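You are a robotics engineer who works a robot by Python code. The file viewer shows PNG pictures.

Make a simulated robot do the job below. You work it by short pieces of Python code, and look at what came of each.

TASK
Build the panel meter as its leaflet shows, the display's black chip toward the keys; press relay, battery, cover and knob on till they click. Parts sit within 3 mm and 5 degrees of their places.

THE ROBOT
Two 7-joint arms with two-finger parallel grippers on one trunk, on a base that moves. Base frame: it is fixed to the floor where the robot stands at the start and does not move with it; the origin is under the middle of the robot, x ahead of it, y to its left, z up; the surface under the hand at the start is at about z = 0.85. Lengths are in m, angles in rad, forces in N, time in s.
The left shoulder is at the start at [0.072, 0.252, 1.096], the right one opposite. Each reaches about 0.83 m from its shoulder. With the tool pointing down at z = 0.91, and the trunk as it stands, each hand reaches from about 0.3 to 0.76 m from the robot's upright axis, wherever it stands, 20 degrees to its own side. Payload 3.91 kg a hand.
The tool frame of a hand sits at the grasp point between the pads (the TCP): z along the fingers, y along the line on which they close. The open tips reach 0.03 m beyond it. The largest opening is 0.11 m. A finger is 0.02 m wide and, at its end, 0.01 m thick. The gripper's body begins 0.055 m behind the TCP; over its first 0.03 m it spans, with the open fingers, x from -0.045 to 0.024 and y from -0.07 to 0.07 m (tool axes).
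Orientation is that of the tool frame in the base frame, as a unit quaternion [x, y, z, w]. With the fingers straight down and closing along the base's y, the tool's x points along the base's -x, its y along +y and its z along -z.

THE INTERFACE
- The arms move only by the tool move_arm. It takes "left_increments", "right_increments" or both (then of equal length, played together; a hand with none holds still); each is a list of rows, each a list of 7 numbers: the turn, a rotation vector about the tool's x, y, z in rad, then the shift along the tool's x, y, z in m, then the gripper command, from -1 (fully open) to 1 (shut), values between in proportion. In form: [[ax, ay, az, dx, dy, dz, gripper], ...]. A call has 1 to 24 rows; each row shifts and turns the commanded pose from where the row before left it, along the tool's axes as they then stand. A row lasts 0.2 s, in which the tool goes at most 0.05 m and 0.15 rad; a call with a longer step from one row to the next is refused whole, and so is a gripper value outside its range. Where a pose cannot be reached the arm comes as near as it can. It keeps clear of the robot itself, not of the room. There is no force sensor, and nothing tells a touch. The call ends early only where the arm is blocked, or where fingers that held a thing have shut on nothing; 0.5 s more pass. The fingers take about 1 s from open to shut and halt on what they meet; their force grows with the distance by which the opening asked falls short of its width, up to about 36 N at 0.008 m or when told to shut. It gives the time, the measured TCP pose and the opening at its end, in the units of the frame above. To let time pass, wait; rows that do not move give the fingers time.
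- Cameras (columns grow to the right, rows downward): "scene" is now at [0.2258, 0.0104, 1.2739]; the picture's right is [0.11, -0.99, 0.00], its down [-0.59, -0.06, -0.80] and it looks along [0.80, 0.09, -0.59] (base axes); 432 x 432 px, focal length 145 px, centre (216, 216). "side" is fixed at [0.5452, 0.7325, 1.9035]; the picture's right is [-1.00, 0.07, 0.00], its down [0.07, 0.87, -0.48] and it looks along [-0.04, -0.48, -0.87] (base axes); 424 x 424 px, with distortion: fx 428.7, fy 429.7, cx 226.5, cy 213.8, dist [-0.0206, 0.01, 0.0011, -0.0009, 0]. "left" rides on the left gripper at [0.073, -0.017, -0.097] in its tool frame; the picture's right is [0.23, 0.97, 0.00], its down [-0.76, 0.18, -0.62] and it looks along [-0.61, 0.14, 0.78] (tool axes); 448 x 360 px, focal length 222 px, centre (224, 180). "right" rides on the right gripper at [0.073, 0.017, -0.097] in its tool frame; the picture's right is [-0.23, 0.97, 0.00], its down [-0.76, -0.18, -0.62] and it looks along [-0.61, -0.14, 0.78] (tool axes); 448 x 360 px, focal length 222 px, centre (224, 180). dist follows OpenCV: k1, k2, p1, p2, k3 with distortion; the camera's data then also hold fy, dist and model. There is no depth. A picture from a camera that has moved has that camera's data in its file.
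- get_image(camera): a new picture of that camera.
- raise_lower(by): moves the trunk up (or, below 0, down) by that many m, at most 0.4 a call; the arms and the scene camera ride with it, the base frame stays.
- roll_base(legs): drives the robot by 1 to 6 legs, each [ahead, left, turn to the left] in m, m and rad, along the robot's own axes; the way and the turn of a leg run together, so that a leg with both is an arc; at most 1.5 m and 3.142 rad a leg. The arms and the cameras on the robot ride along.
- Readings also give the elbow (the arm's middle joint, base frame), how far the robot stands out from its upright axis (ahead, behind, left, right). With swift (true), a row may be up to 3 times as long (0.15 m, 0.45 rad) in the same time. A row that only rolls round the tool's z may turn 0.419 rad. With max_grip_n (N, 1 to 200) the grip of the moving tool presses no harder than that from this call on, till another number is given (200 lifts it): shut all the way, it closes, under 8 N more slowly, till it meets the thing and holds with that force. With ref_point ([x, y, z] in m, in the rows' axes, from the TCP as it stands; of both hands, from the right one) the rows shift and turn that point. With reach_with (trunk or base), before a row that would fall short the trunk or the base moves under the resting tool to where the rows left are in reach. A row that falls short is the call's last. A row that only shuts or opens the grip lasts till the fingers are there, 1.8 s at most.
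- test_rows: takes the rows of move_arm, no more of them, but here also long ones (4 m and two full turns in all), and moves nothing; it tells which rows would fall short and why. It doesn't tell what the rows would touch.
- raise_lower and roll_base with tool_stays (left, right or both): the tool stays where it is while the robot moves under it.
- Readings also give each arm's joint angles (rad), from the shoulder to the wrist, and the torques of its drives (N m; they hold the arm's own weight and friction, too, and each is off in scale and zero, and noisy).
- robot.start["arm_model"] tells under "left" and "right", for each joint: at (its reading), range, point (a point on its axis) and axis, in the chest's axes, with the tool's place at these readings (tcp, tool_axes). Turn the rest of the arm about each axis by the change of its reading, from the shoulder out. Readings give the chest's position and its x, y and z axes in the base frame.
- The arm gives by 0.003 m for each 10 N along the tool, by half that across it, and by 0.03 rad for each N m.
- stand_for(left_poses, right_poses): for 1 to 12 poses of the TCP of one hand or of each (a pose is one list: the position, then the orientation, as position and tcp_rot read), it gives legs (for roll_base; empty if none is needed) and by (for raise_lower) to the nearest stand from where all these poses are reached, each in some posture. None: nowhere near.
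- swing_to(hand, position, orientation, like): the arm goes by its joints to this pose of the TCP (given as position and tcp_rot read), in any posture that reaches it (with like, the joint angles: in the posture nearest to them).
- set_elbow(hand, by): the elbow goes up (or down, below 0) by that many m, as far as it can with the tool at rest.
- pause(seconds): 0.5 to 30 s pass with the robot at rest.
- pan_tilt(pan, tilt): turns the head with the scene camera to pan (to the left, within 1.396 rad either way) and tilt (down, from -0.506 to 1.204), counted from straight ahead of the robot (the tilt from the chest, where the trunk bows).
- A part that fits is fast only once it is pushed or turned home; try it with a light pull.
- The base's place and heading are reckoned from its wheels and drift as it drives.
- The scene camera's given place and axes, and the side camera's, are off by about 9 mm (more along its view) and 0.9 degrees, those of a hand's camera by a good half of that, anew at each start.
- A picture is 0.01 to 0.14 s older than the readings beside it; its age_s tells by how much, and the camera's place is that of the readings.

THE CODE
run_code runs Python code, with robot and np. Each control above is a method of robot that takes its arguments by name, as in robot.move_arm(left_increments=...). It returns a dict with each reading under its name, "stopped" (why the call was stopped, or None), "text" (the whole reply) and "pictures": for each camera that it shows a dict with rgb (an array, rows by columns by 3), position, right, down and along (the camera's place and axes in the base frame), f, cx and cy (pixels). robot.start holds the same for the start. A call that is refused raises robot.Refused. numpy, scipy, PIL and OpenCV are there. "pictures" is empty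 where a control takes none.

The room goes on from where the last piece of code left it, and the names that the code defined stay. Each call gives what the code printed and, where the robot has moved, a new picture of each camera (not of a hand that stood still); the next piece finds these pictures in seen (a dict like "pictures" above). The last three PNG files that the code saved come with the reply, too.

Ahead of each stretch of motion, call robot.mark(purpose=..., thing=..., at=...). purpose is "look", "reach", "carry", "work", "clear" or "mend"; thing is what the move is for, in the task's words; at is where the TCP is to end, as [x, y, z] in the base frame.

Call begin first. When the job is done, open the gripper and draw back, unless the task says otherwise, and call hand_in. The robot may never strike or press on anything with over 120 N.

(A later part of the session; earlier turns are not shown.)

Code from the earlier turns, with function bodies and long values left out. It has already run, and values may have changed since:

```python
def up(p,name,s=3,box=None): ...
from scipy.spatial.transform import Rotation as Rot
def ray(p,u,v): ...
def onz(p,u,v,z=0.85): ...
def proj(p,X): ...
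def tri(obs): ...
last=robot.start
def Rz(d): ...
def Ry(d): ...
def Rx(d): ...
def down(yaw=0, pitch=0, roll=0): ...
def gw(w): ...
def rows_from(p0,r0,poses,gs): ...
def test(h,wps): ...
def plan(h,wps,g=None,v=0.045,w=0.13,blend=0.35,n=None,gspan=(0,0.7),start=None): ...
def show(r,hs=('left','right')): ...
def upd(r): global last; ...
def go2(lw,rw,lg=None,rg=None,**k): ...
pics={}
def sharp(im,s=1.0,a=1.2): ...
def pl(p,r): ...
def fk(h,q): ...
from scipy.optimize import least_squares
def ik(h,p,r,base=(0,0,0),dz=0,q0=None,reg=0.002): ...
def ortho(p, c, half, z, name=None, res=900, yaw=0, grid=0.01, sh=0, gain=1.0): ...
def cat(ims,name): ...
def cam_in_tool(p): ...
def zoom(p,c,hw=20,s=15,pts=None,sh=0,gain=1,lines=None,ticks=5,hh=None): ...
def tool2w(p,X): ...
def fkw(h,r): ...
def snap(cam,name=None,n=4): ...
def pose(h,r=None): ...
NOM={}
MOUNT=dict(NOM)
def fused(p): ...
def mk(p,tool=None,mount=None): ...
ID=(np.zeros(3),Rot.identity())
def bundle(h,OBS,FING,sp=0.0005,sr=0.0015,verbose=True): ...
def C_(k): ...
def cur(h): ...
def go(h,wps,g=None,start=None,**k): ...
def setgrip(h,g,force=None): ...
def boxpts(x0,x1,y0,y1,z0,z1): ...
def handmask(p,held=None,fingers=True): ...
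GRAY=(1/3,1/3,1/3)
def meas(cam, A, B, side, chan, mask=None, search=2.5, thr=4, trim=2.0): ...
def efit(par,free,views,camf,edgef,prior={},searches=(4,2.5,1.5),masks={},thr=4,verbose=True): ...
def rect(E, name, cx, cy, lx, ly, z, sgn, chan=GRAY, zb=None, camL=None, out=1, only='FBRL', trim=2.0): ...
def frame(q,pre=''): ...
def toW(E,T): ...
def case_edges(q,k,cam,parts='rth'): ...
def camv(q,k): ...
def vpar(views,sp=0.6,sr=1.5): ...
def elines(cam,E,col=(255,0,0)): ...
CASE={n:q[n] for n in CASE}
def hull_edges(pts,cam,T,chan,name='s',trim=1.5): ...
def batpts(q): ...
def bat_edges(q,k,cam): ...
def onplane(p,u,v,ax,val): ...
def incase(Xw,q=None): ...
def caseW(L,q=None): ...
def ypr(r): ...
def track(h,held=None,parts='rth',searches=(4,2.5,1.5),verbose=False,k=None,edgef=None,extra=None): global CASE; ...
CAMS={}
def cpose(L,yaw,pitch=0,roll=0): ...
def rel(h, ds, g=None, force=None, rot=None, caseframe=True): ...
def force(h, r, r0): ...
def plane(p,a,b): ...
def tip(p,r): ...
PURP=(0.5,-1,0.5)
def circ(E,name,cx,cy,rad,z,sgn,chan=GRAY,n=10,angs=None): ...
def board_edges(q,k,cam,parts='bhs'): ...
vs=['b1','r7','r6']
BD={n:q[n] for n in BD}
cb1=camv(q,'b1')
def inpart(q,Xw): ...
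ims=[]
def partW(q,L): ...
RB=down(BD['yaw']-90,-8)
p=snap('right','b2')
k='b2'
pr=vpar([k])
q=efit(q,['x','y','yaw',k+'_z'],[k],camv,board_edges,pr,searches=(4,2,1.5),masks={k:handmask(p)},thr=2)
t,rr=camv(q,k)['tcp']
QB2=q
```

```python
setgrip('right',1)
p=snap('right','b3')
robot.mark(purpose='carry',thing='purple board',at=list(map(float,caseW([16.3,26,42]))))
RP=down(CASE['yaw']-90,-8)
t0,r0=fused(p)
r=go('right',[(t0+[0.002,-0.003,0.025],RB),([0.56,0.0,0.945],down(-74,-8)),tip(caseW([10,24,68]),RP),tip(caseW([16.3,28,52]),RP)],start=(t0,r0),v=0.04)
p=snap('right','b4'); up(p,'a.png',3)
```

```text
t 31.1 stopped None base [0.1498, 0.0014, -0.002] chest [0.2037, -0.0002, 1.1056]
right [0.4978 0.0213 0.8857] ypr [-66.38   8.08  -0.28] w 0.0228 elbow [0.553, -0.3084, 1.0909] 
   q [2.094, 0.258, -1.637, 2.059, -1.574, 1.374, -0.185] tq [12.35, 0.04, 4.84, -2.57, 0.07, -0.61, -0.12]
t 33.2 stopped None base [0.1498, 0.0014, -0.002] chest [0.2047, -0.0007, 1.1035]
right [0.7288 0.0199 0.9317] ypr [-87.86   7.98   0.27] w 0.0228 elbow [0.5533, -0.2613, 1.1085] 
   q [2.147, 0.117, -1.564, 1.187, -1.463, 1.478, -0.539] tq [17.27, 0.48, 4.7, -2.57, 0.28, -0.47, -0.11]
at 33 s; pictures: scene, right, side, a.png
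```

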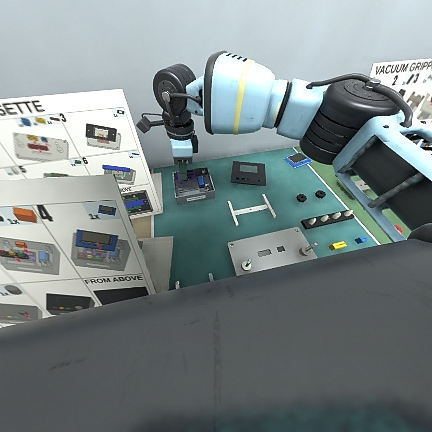

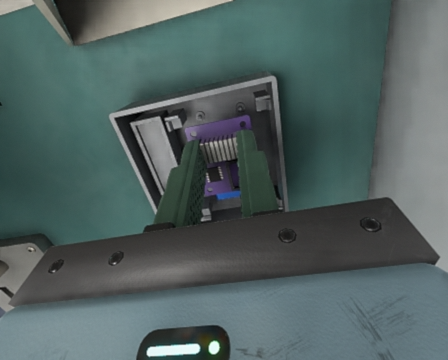

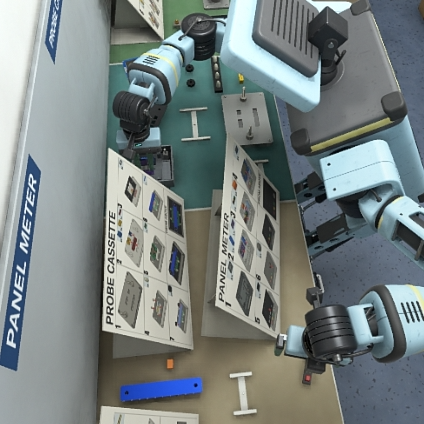

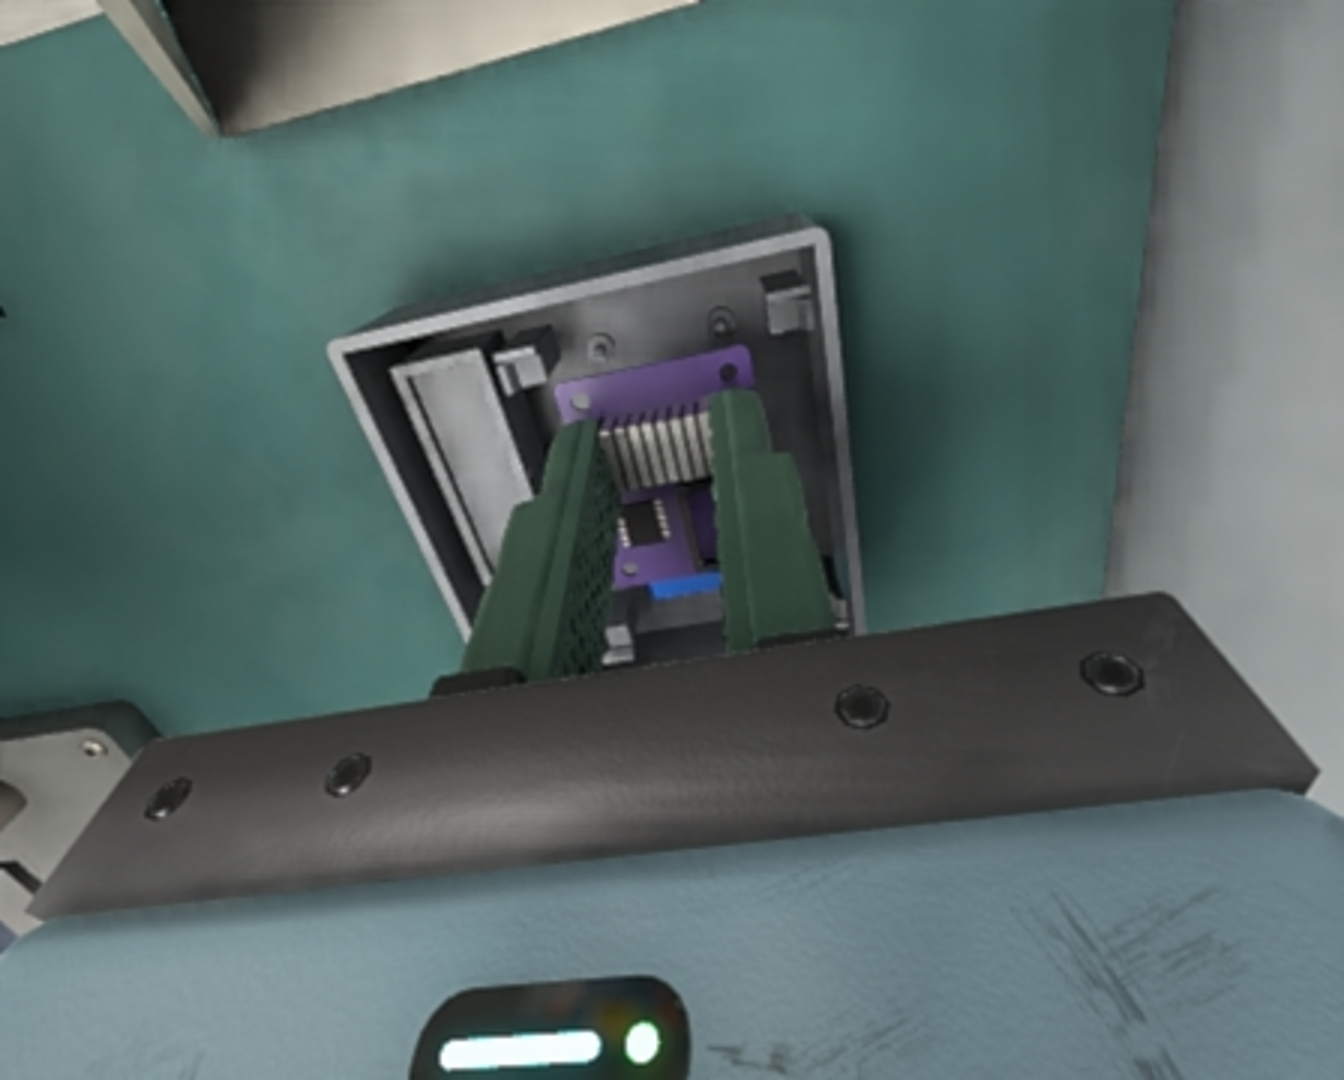

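```python
def to_tool(q,tool):
    T=frame(q); t,r=tool; return r.inv().apply(T[0]-t), r.inv()*Rot.from_matrix(T[1])
def from_tool(q,H,tool):
    t,r=tool; q=dict(q); X=(t+r.apply(H[0]))*1000; e=(r*H[1]).as_euler('ZYX',degrees=True)
    q.update(x=X[0],y=X[1],z=X[2],yaw=e[0],pit=e[1],rol=e[2]); return q
def heldbox(H,*boxes): return [H[1].apply(boxpts(*b)/1000)+H[0] for b in boxes]
def fit_held(q,H,c,edgef,sz=0.7,st=0.7,thr=2,verbose=1,searches=(3,2,1.5)):
    q=from_tool(q,H,c['tcp'])
    q=efit(q,['x','y','z','yaw','pit','rol'],['h'],lambda q,k:c,edgef,dict(z=sz,pit=st,rol=st),searches=searches,masks={'h':handmask(c)},thr=thr,verbose=verbose)
    return to_tool(q,c['tcp']),q
def held_in_case(H,c):
    q=from_tool({},H,c['tcp']); L=incase(frame(q)[0]); print('part in case',L.round(2),'yaw %.2f pit %.2f rol %.2f'%((q['yaw']-CASE['yaw']+180)%360-180,q['pit'],q['rol'])); return L,q
def tool_for(H,L,yaw=0):
    R=Rz(CASE['yaw']+yaw)*H[1].inv(); return caseW(L)-R.apply(H[0]),R
HB=to_tool(QB2,camv(QB2,'b2')['tcp'])
c=track('right',heldbox(HB,(-24,24,-30,30,0,3)),'rt',k='b4')
HB3,_=fit_held(BD,HB,C_('b3'),board_edges)
HB,q=fit_held(BD,HB3,c,board_edges); print(HB3[0],HB[0])
held_in_case(HB,c)
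for u,v in[(581/3,402/3),(728/3,372/3),(630/3,569/3)]: print('hole',inpart(q,onz(c,u,v,(q['z']+0.8)/1000)))
L=elines(c,case_edges(CASE,'',c,'rt'))+elines(c,board_edges(q,'',c),(0,255,0))
pts=np.r_[proj(c,caseW([[-0.75,41.35,7],[33.25,41.35,7]])),proj(c,partW(q,[[-17,23,.8],[17,23,.8],[-17,-23,.8]]))]
zoom(c,(200,135),95,8,hh=68,gain=1.3,lines=L,pts=pts).save('a.png')
```

```text
x=713.13(0.10) y=-4.40(0.06) yaw=1.98(0.03) b4_z=0.29(0.11) b4_a=0.02(1.33) b4_b=-0.64(1.63) | n 379 medres px 0.10
b4 tool in case [16.17 24.12 82.26] ypr [-89.84   8.     0.26]
x=500.35(0.06) y=14.85(0.14) z=850.83(0.31) yaw=23.40(0.21) pit=-0.19(0.66) rol=0.01(0.25) | n 100 medres px 0.10
x=728.95(0.08) y=13.74(0.14) z=897.98(0.32) yaw=1.76(0.22) pit=-0.79(0.62) rol=0.01(0.24) | n 97 medres px 0.10
[-0.0116 -0.      0.0338] [-0.0112  0.0001  0.033 ]
part in case [16.44 17.58 47.98] yaw -0.22 pit -0.79 rol 0.01
hole [-16.7671  23.0347   1.0274]
hole [16.7374 23.01    0.5656]
hole [-16.9065 -22.646    1.0369]
at 33 s; pictures: a.png
```

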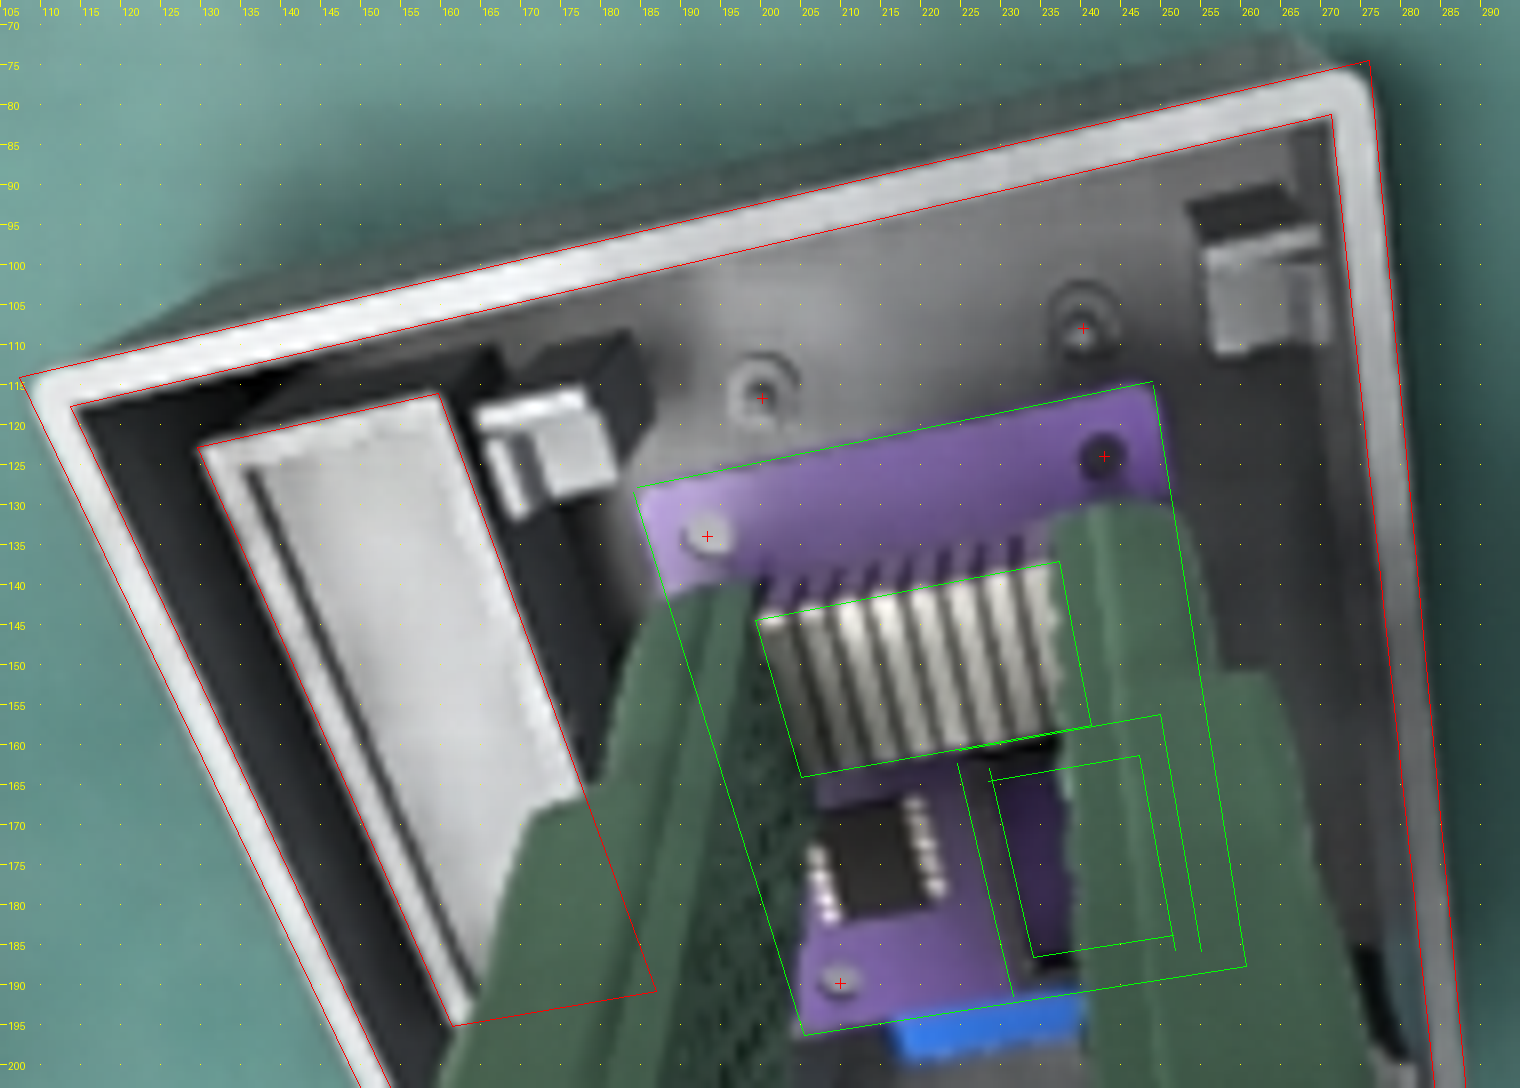

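```python
rel('right',[[-0.2,0.7,-10],[0,0,-15],[0,0,-8]])
HBB=heldbox(HB,(-24,24,-30,30,0,3))
def bview():
    c=track('right',HBB,'rt'); L,q=held_in_case(HB,c)
    pts=np.r_[proj(c,caseW([[-0.75,41.35,7],[33.25,41.35,7]]))]
    zoom(c,(218,135),50,12,hh=30,gain=1.5,pts=pts).save('a.png'); return c,L
c,L=bview()
```

```text
t 34.2 stopped None base [0.1499, 0.0014, -0.002] chest [0.2037, 0.0001, 1.1044]
right [0.7276 0.0209 0.8991] ypr [-87.88   8.01   0.28] w 0.0228 elbow [0.5528, -0.2596, 1.0945] 
   q [2.108, 0.117, -1.611, 1.19, -1.478, 1.415, -0.541] tq [17.49, 0.48, 4.23, -2.67, 0.15, -0.5, -0.09]
x=712.92(0.05) y=-4.19(0.02) yaw=1.92(0.03) r110_z=0.01(0.09) r110_a=-0.32(1.16) r110_b=-0.83(1.64) | n 461 medres px 0.10
r110 tool in case [15.83 24.71 49.03] ypr [-89.81   8.01   0.3 ]
part in case [16.12 18.17 14.75] yaw -0.19 pit -0.83 rol 0.02
at 34 s; pictures: scene, right, side, a.png
```

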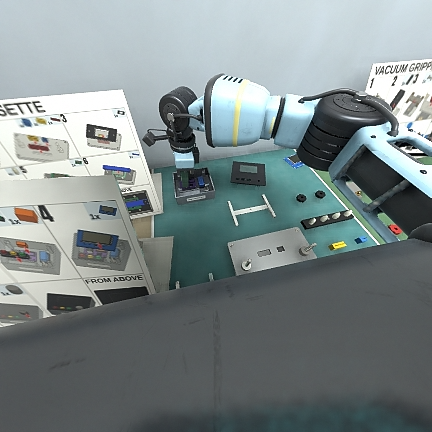

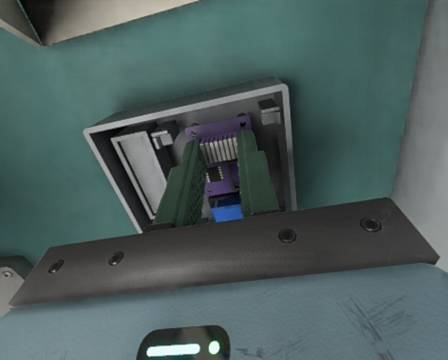

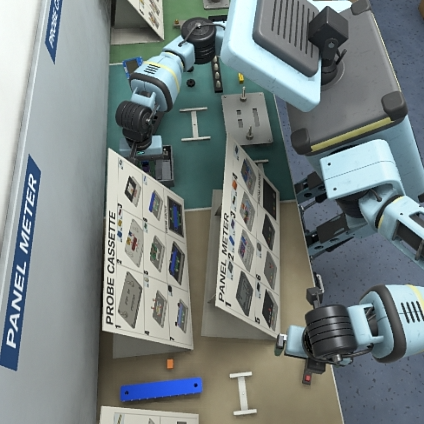

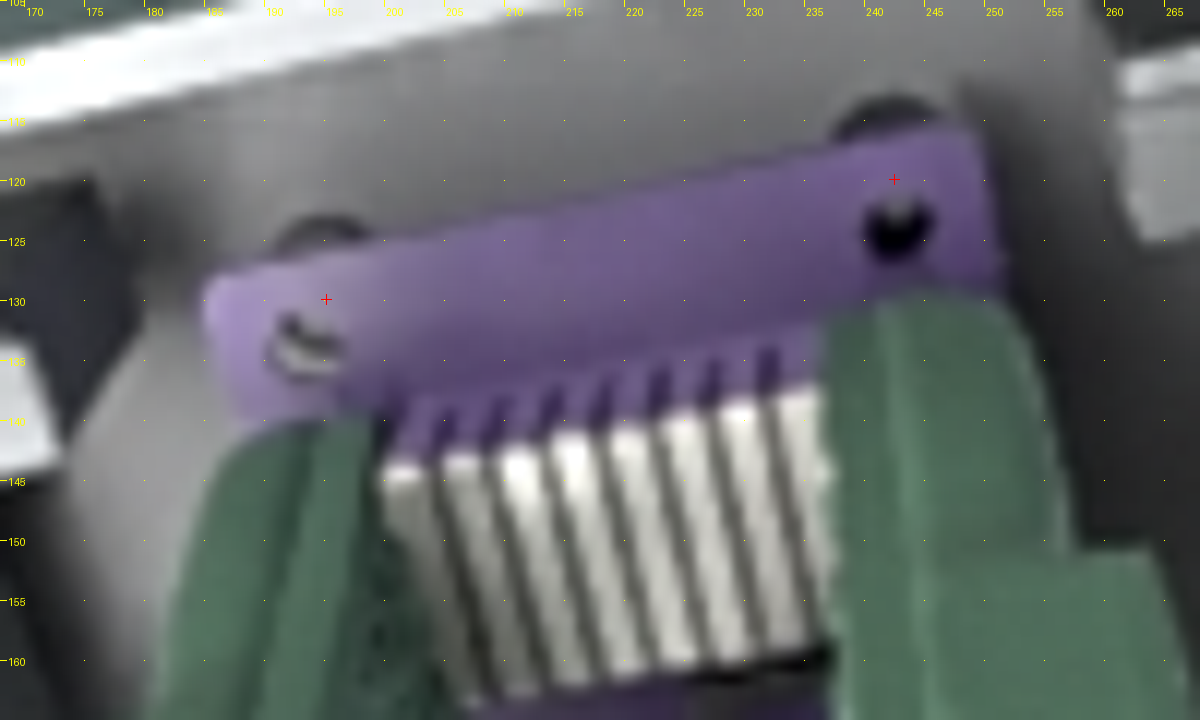

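```python
ref=dict(last)
rel('right',[[0,0.1,-3],[0,0,-3],[0,0,-3]])
c,L=bview(); print(force('right',last,ref))
```

```text
t 35.0 stopped None base [0.1499, 0.0014, -0.002] chest [0.2034, -0.0, 1.1045]
right [0.7284 0.021  0.8923] ypr [-87.87   8.03   0.17] w 0.0228 elbow [0.5516, -0.2595, 1.0932] 
   q [2.096, 0.115, -1.616, 1.185, -1.484, 1.407, -0.545] tq [14.04, -0.16, 3.03, -2.74, 0.01, -0.4, -0.1]
x=713.33(0.04) y=-4.57(0.02) yaw=1.95(0.03) r111_z=0.49(0.09) r111_a=-0.32(1.14) r111_b=-0.94(1.67) | n 470 medres px 0.10
r111 tool in case [15.93 24.95 42.57] ypr [-89.79   8.07   0.19]
part in case [16.15 18.45  8.28] yaw -0.16 pit -0.71 rol 0.08
[-0.1599 -0.6009  5.5769]
at 35 s; pictures: scene, right, side, a.png
```

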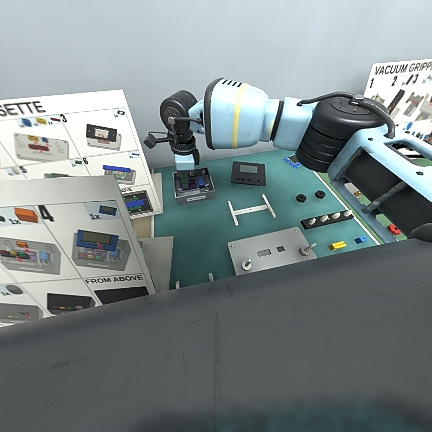

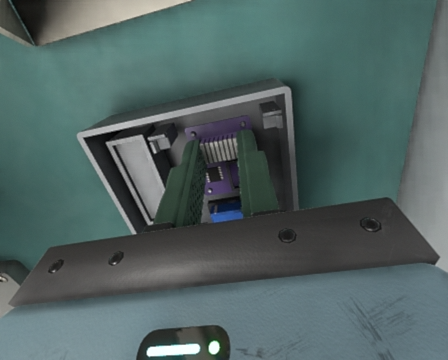

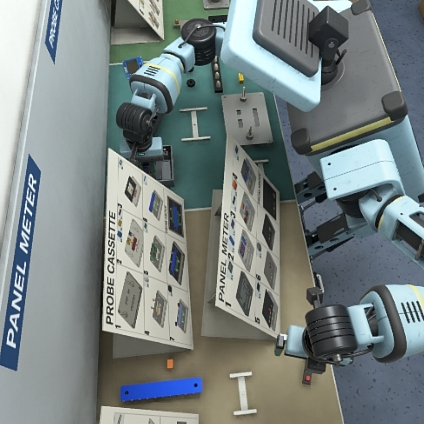

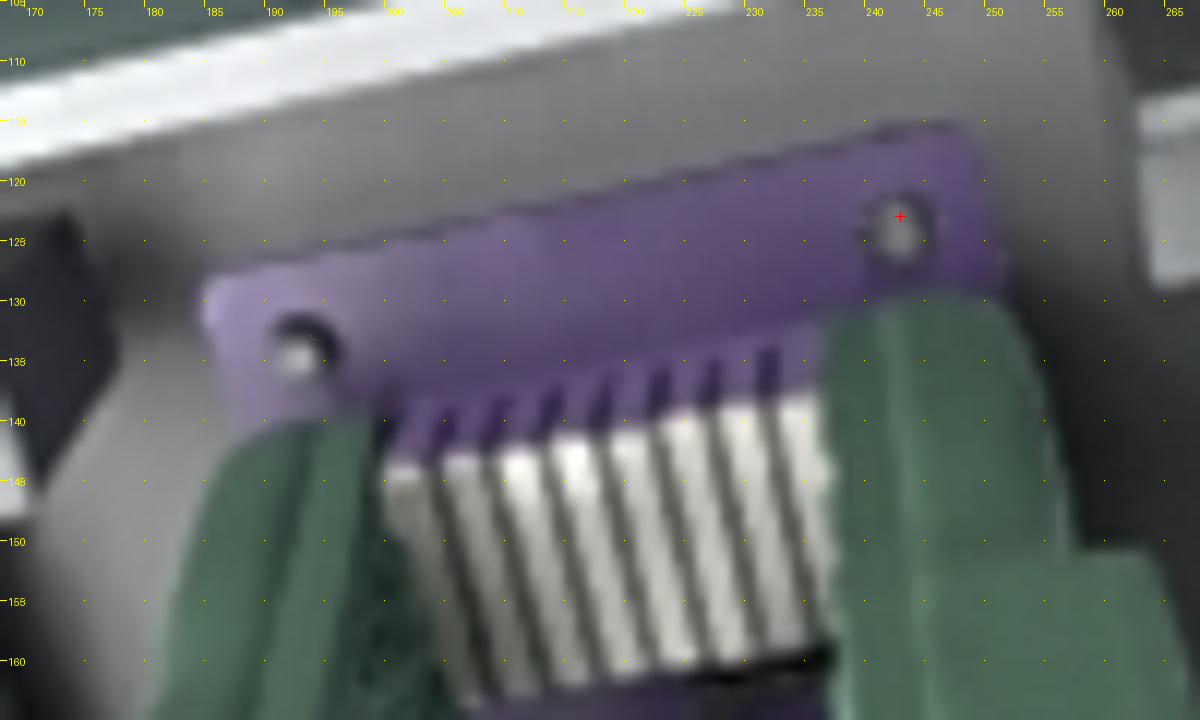

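```python
robot.mark(purpose='clear',thing='purple board',at=[0.70,-0.2,1.03])
rel('right',[[0,0,1.5]],g=gw(0.031))
setgrip('right',gw(0.031)) if last['right_gripper_width']<0.029 else None
r=go('right',[(caseW([16,24,70]),RP),(caseW([12,12,95]),down(CASE['yaw']-90,-4))],v=0.03)
c=track('right',None,'rt')
q=dict(BD); X=caseW([16.25,18.35,7.5])*1000; q.update(x=X[0],y=X[1],z=X[2],yaw=CASE['yaw'],pit=0,rol=0)
q=efit(q,['x','y','z','yaw','pit','rol'],['h'],lambda q,k:c,board_edges,dict(z=2,pit=2,rol=2),masks={'h':handmask(c)},thr=2)
print(incase(frame(q)[0]))
zoom(c,(195,115),110,7,hh=90,gain=1.3).save('a.png'); KB=c['k']
```

```text
t 35.8 stopped None base [0.1498, 0.0014, -0.002] chest [0.2037, 0.0001, 1.1044]
right [0.7277 0.0211 0.8904] ypr [-87.88   8.08   0.13] w 0.0308 elbow [0.5516, -0.2595, 1.0932] 
   q [2.094, 0.115, -1.616, 1.185, -1.484, 1.405, -0.545] tq [17.75, 0.78, 4.19, -1.95, 0.18, -0.48, -0.1]
t 36.8 stopped None base [0.1498, 0.0014, -0.002] chest [0.2037, 0.0001, 1.1044]
right [0.7238 0.0095 0.9474] ypr [-88.4    3.91  -0.02] w 0.0308 elbow [0.5555, -0.2627, 1.126] 
   q [2.196, 0.115, -1.593, 1.196, -1.443, 1.536, -0.517] tq [17.02, 0.45, 4.43, -3.3, 0.21, -0.38, -0.12]
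x=712.85(0.12) y=-3.75(0.06) yaw=1.99(0.03) r112_z=-0.11(0.09) r112_a=-0.67(1.00) r112_b=-0.66(1.57) | n 434 medres px 0.10
r112 tool in case [11.65 13.24 97.26] ypr [-90.37   3.85   0.  ]
x=728.42(0.05) y=15.21(0.12) z=858.47(0.36) yaw=2.08(0.16) pit=-0.54(0.53) rol=0.21(0.30) | n 175 medres px 0.12
[16.2137 18.4054  8.4706]
at 37 s; pictures: scene, right, side, a.png
```

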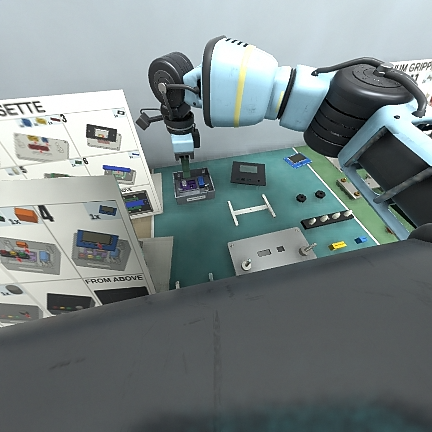

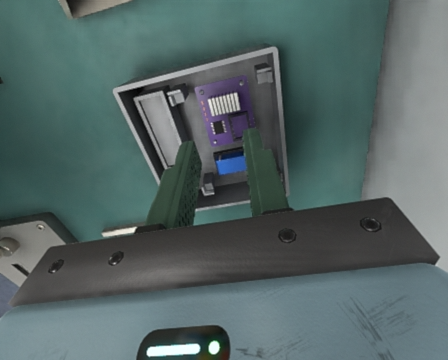

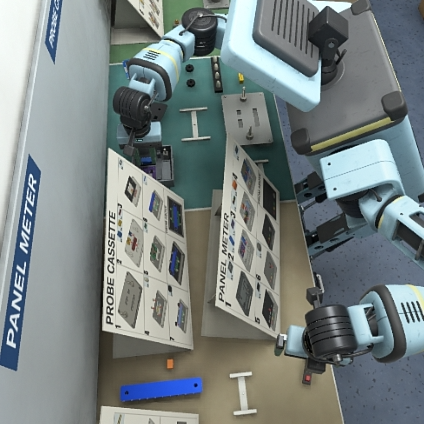

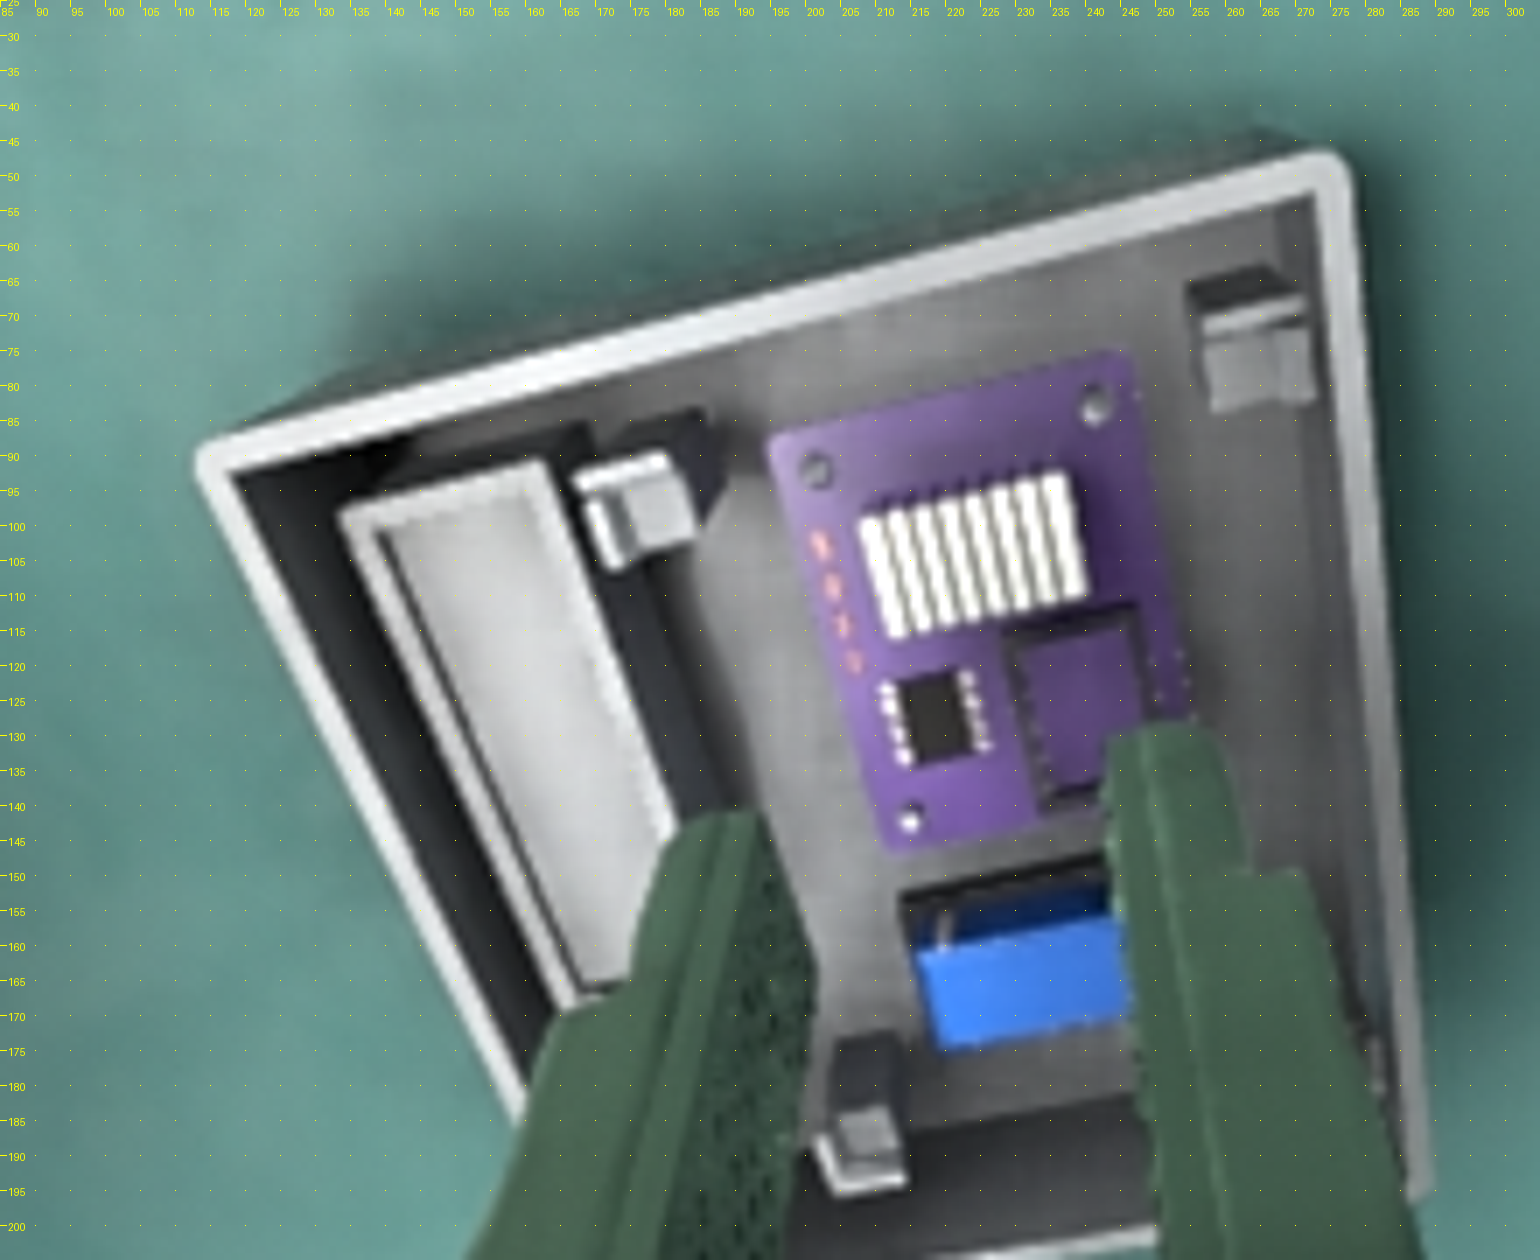

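```python
p=snap('left','l2',8)
ct=mk(p,ID); ims=[]
for sgn in(-1,1):
    X=np.array([[0.0097,sgn*(p['w']/2+.001),-0.03],[0.0097,sgn*(p['w']/2+.001),0.03],[-0.0097,sgn*(p['w']/2+.001),0.03],[-0.0097,sgn*(p['w']/2+.001),-0.03]])
    uv=proj(ct,X); ims.append(zoom(pics['leaf1'],uv[1:3].mean(0)+[0,5],28,12,lines=[uv],gain=1.0))
cat(ims,'a.png')
cat([zoom(p,(245,84),36,10,sh=1),ortho(C_('l2'),(0.348,0.582),0.05,0.865,res=720,yaw=-12,sh=1)],'b.png')
cc,cq=CAMS['b4']; print('leaflet2 front right corner',onz(cc,220/3,135/3,0.85),onz(cc,700/3,2/3,0.853))
```

```text
leaflet2 front right corner [0.6275 0.1048 0.85  ] [0.7506 0.1077 0.853 ]
at 37 s; pictures: a.png, b.png
```

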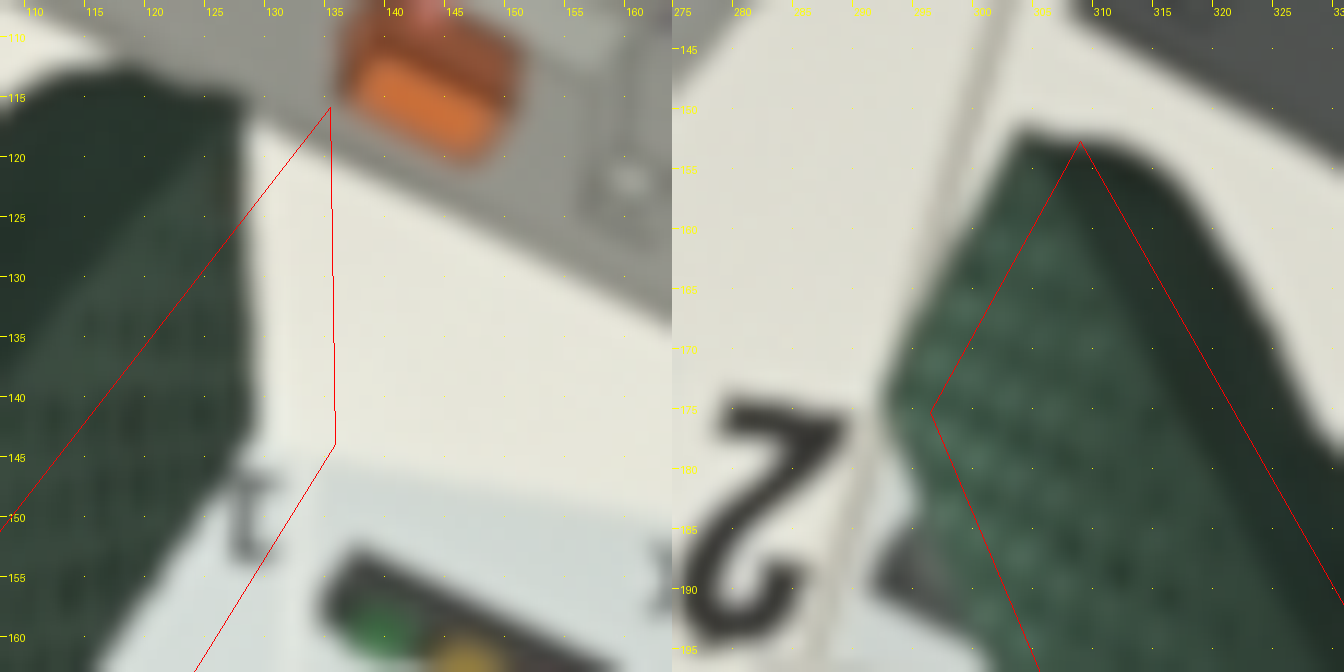

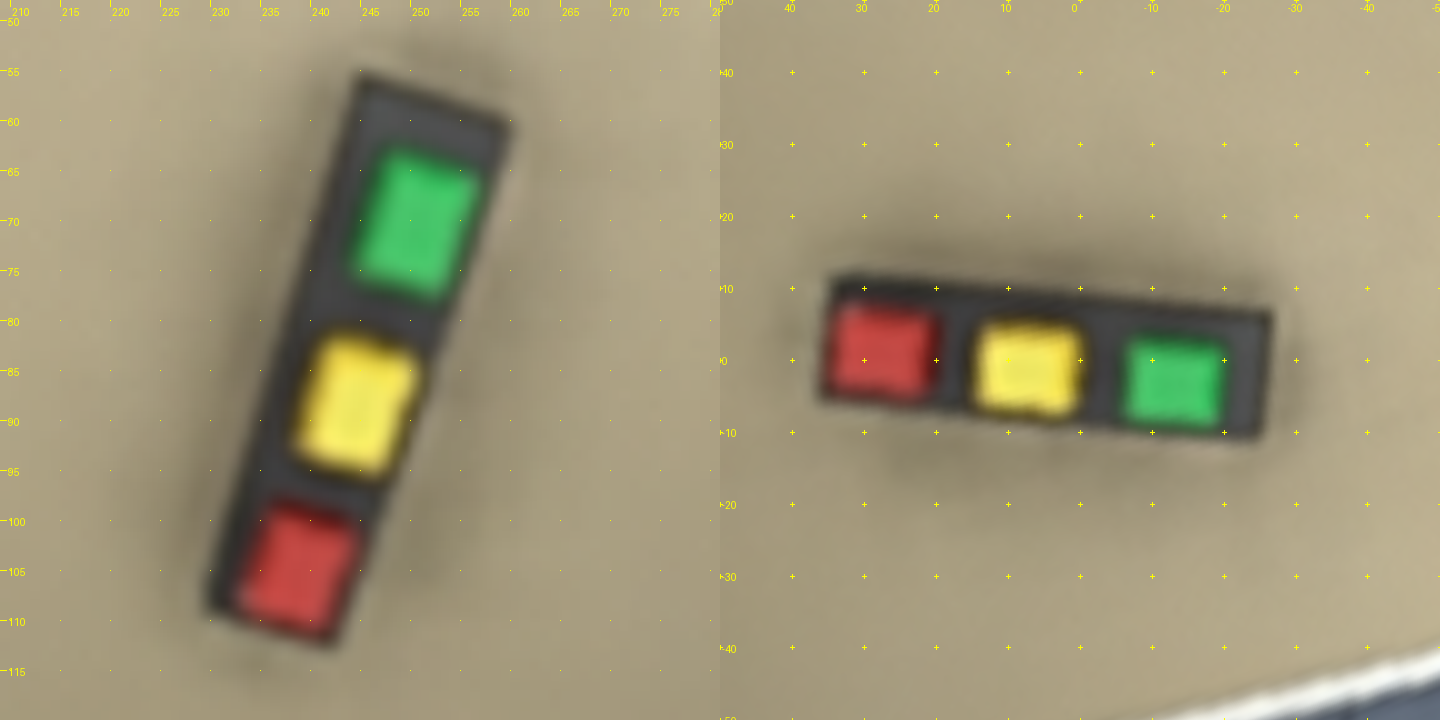

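```python
FL=[(0.1098,1,-1,(128.4,115.2)),(0.1098,-1,-1,(129.4,144.2)),(0.1098,1,1,(303.6,151.1)),(0.1098,-1,1,(292.2,174.9))]
def fingres(h,m,FING):
    c=mk(pics['l2' if h=='left' else 'r1'],ID,m)
    return np.concatenate([(proj(c,[sx*0.00973,sy*(w/2+0.00097),0.03])[0]-uv)/0.3 for w,sx,sy,uv in FING])
mm=lambda x:(NOM['left'][0]+x[:3]/1000,NOM['left'][1]*Rot.from_rotvec(x[3:6]/1000))
s=least_squares(lambda x:np.r_[x[:3]/3.5,x[3:]/5.5,fingres('left',mm(x),FL)],np.zeros(6)); print(s.x,s.fun[6:]*0.3)
MOUNT['left']=mm(s.x)
KX=onz(C_('l2'),244.6,88.6,0.869); print(KX)
robot.mark(purpose='reach',thing='keys',at=[float(KX[0]),float(KX[1]),0.892])
r=go2([([KX[0],KX[1],0.94],down(73))],[([0.66,-0.07,1.02],down(-75)),([0.52,-0.19,1.07],down(-45))],lg=gw(0.03),rg=gw(0.06))
p=snap('left','l3',8); up(p,'a.png',3)
```

```text
[-0.4847  3.8221  0.4049  3.2684  0.1246  6.4413] [-0.088   0.1748  0.0566 -0.2526  0.3384  0.4138 -0.3029 -0.3741]
[0.3443 0.5886 0.869 ]
t 39.1 stopped None base [0.1499, 0.0014, -0.002] chest [0.2038, 0.0002, 1.1045]
left [0.3455 0.5876 0.9388] ypr [72.74  0.02  0.06] w 0.0295 elbow [0.0495, 0.5215, 1.189] 
   q [1.644, 2.279, -1.285, 2.142, 1.78, -1.36, 1.152] tq [-1.45, 9.52, 7.88, -1.81, -0.13, 0.01, -0.07]
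right [ 0.521  -0.1929  1.0695] ypr [-44.88  -0.12   0.16] w 0.0598 elbow [0.4488, -0.4811, 1.1757] 
   q [2.402, 0.843, -1.34, 2.19, -1.133, 1.812, -0.934] tq [10.48, -1.02, 3.27, -5.39, 0.2, -0.33, -0.05]
at 39 s; pictures: scene, right, left, side, a.png
```

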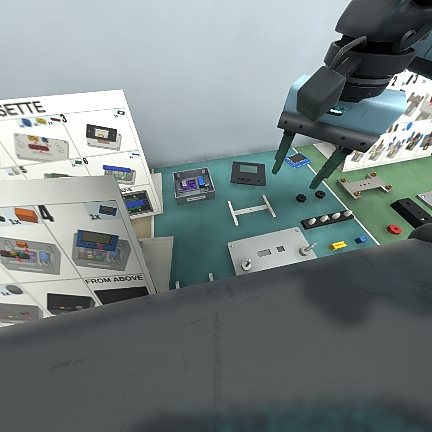

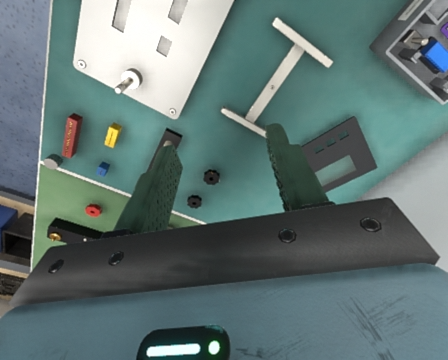

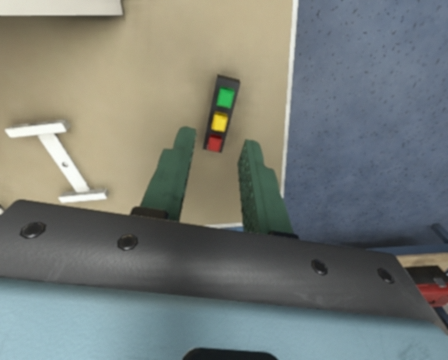

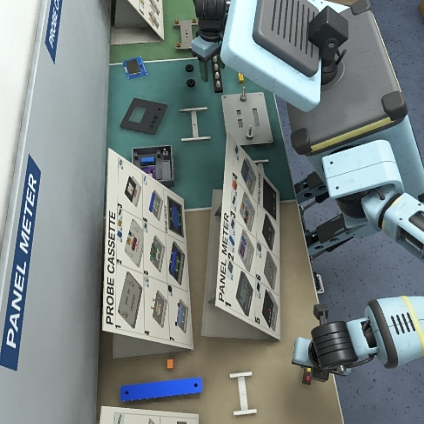

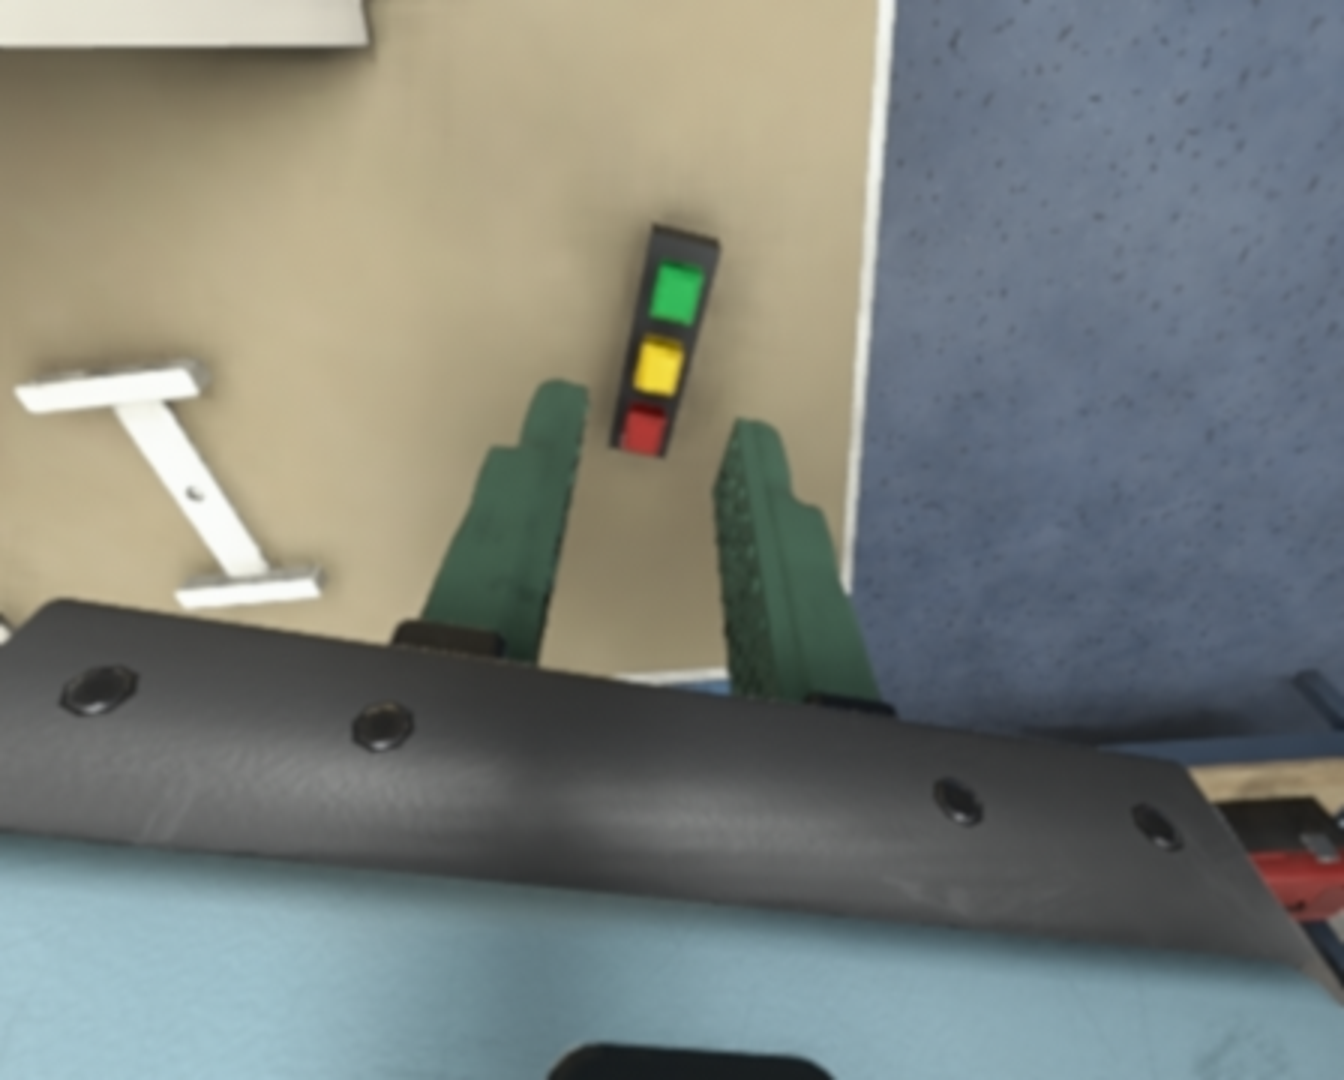

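```python
snap('right','rpark')
KC=[(-1,1,0),(0.5,0.5,-1),(1,-1,0)]
def key_edges(q,k,cam):
    T=frame(q); E=hull_edges(boxpts(-q['lx']/2,q['lx']/2,-q['ly']/2,q['ly']/2,0,q['t']),cam,T,(-1/3,-1/3,-1/3),trim=2.5)
    E={n:e for n,e in E.items() if n!='s3_7'}
    F={}
    for i in range(3):
        rect(F,'c%d'%i,0,(i-1)*q['p'],q['cx'],q['cy'],q['h'],1,[(0,1,0),(0.5,0.5,0),(1,0,0)][i] if i<2 else (1,-1,0),only='FBRL' if k!='l1' else 'FRL')
    E.update(toW(F,T)); return E
KQ=dict(x=344.5,y=588.3,z=850,yaw=-17,lx=18,ly=62,t=6,p=19.5,cx=12,cy=12,h=18)
vs=['l1','l2','l3']; pr=vpar(vs,0.6); pr.update(l1_x=(0,4),l1_y=(0,4),l1_c=(0,6)); q=dict(KQ); q.update({n:0 for n in pr}); q['l1_x']=2
MK={k:handmask(pics[k]) for k in vs}
q=efit(q,['x','y','yaw','l1_x','l1_y'],vs,camv,key_edges,pr,searches=(4,3),masks=MK,verbose=0)
pr['z']=(850,0.7)
q=efit(q,list(KQ)+list(vpar(vs)),vs,camv,key_edges,pr,searches=(3,2,1.5),masks=MK,verbose=2); QK=q; KQ={n:q[n] for n in KQ}
cat([zoom(pics[k],proj(camv(q,k),frame(q)[0])[0]+[0,4],22,11,hh=42,lines=elines(camv(q,k),key_edges(q,k,camv(q,k)),(255,255,255)),sh=1) for k in vs],'a.png')
ct=mk(pics['l3'],ID); w=pics['l3']['w']/2+0.00097
zoom(pics['l3'],(218,145),45,14,hh=28,pts=proj(ct,[[sx*0.00973,sy*w,0.03] for sx in(1,-1) for sy in(1,-1)])).save('b.png')
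cat([ortho(CAMS[k][0],caseW([CASE['tx'],CASE['ty'],0],CAMS[k][1]),0.04,0.85+CASE['tz']/1000,res=720,yaw=CAMS[k][1]['yaw'],grid=0.005).crop((0,180,720,540)) for k in('r102','r8')],'c.png')
```

```text
l1:s5_7 n21 -0.21; l1:s0_4 n6 -0.19; l1:s0_2 n22 0.00; l1:c0F n4 -0.24; l1:c0R n4 0.12; l1:c0L n4 0.00; l1:c1F n4 -0.14; l1:c1R n3 0.13; l1:c1L n3 0.39; l1:c2F n1 0.91; l1:c2R n3 1.04; l2:s4_6 n25 0.10; l2:s0_4 n5 -0.02; l2:s1_3 n25 -0.00; l2:c0F n5 -0.20; l2:c0B n5 -0.50; l2:c0R n3 -0.10; l2:c0L n3 -0.47; l2:c1F n4 -0.10; l2:c1B n4 -0.15; l2:c1R n3 0.01; l2:c1L n3 0.22; l2:c2F n4 -0.10; l2:c2B n4 0.45; l2:c2R n3 0.32; l2:c2L n3 0.50; l3:s6_7 n2 -0.01; l3:s4_6 n33 -0.11; l3:s0_4 n9 0.09; l3:s1_3 n34 -0.01; l3:c0F n7 0.10; l3:c0B n7 -0.00; l3:c0R n6 -0.09; l3:c0L n6 -0.28; l3:c1F n6 0.10; l3:c1B n6 0.30; l3:c1R n5 -0.17; l3:c1L n5 0.39; l3:c2F n5 -0.20; l3:c2B n5 0.10; l3:c2R n5 0.05; l3:c2L n5 -0.13; 
x=344.34(0.45) y=588.81(0.57) z=850.01(0.68) yaw=-17.76(0.12) lx=17.21(0.18) ly=61.44(0.54) t=12.97(0.80) p=19.82(0.12) cx=10.72(0.11) cy=12.68(0.13) h=18.15(0.55) l1_x=3.00(0.73) l1_y=-0.35(0.76) l1_z=0.40(0.75) l1_a=-0.09(1.49) l1_b=-0.34(1.55) l1_c=-2.69(4.36) l2_x=-0.01(0.45) l2_y=0.03(0.46) l2_z=-0.27(0.63) l2_a=0.03(1.43) l2_b=0.11(1.42) l2_c=0.23(1.44) l3_x=-0.04(0.45) l3_y=-0.02(0.46) l3_z=-0.09(0.50) l3_a=0.21(1.49) l3_b=-0.43(1.54) l3_c=-0.09(1.42) | n 339 medres px 0.10
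at 39 s; pictures: a.png, b.png, c.png
```

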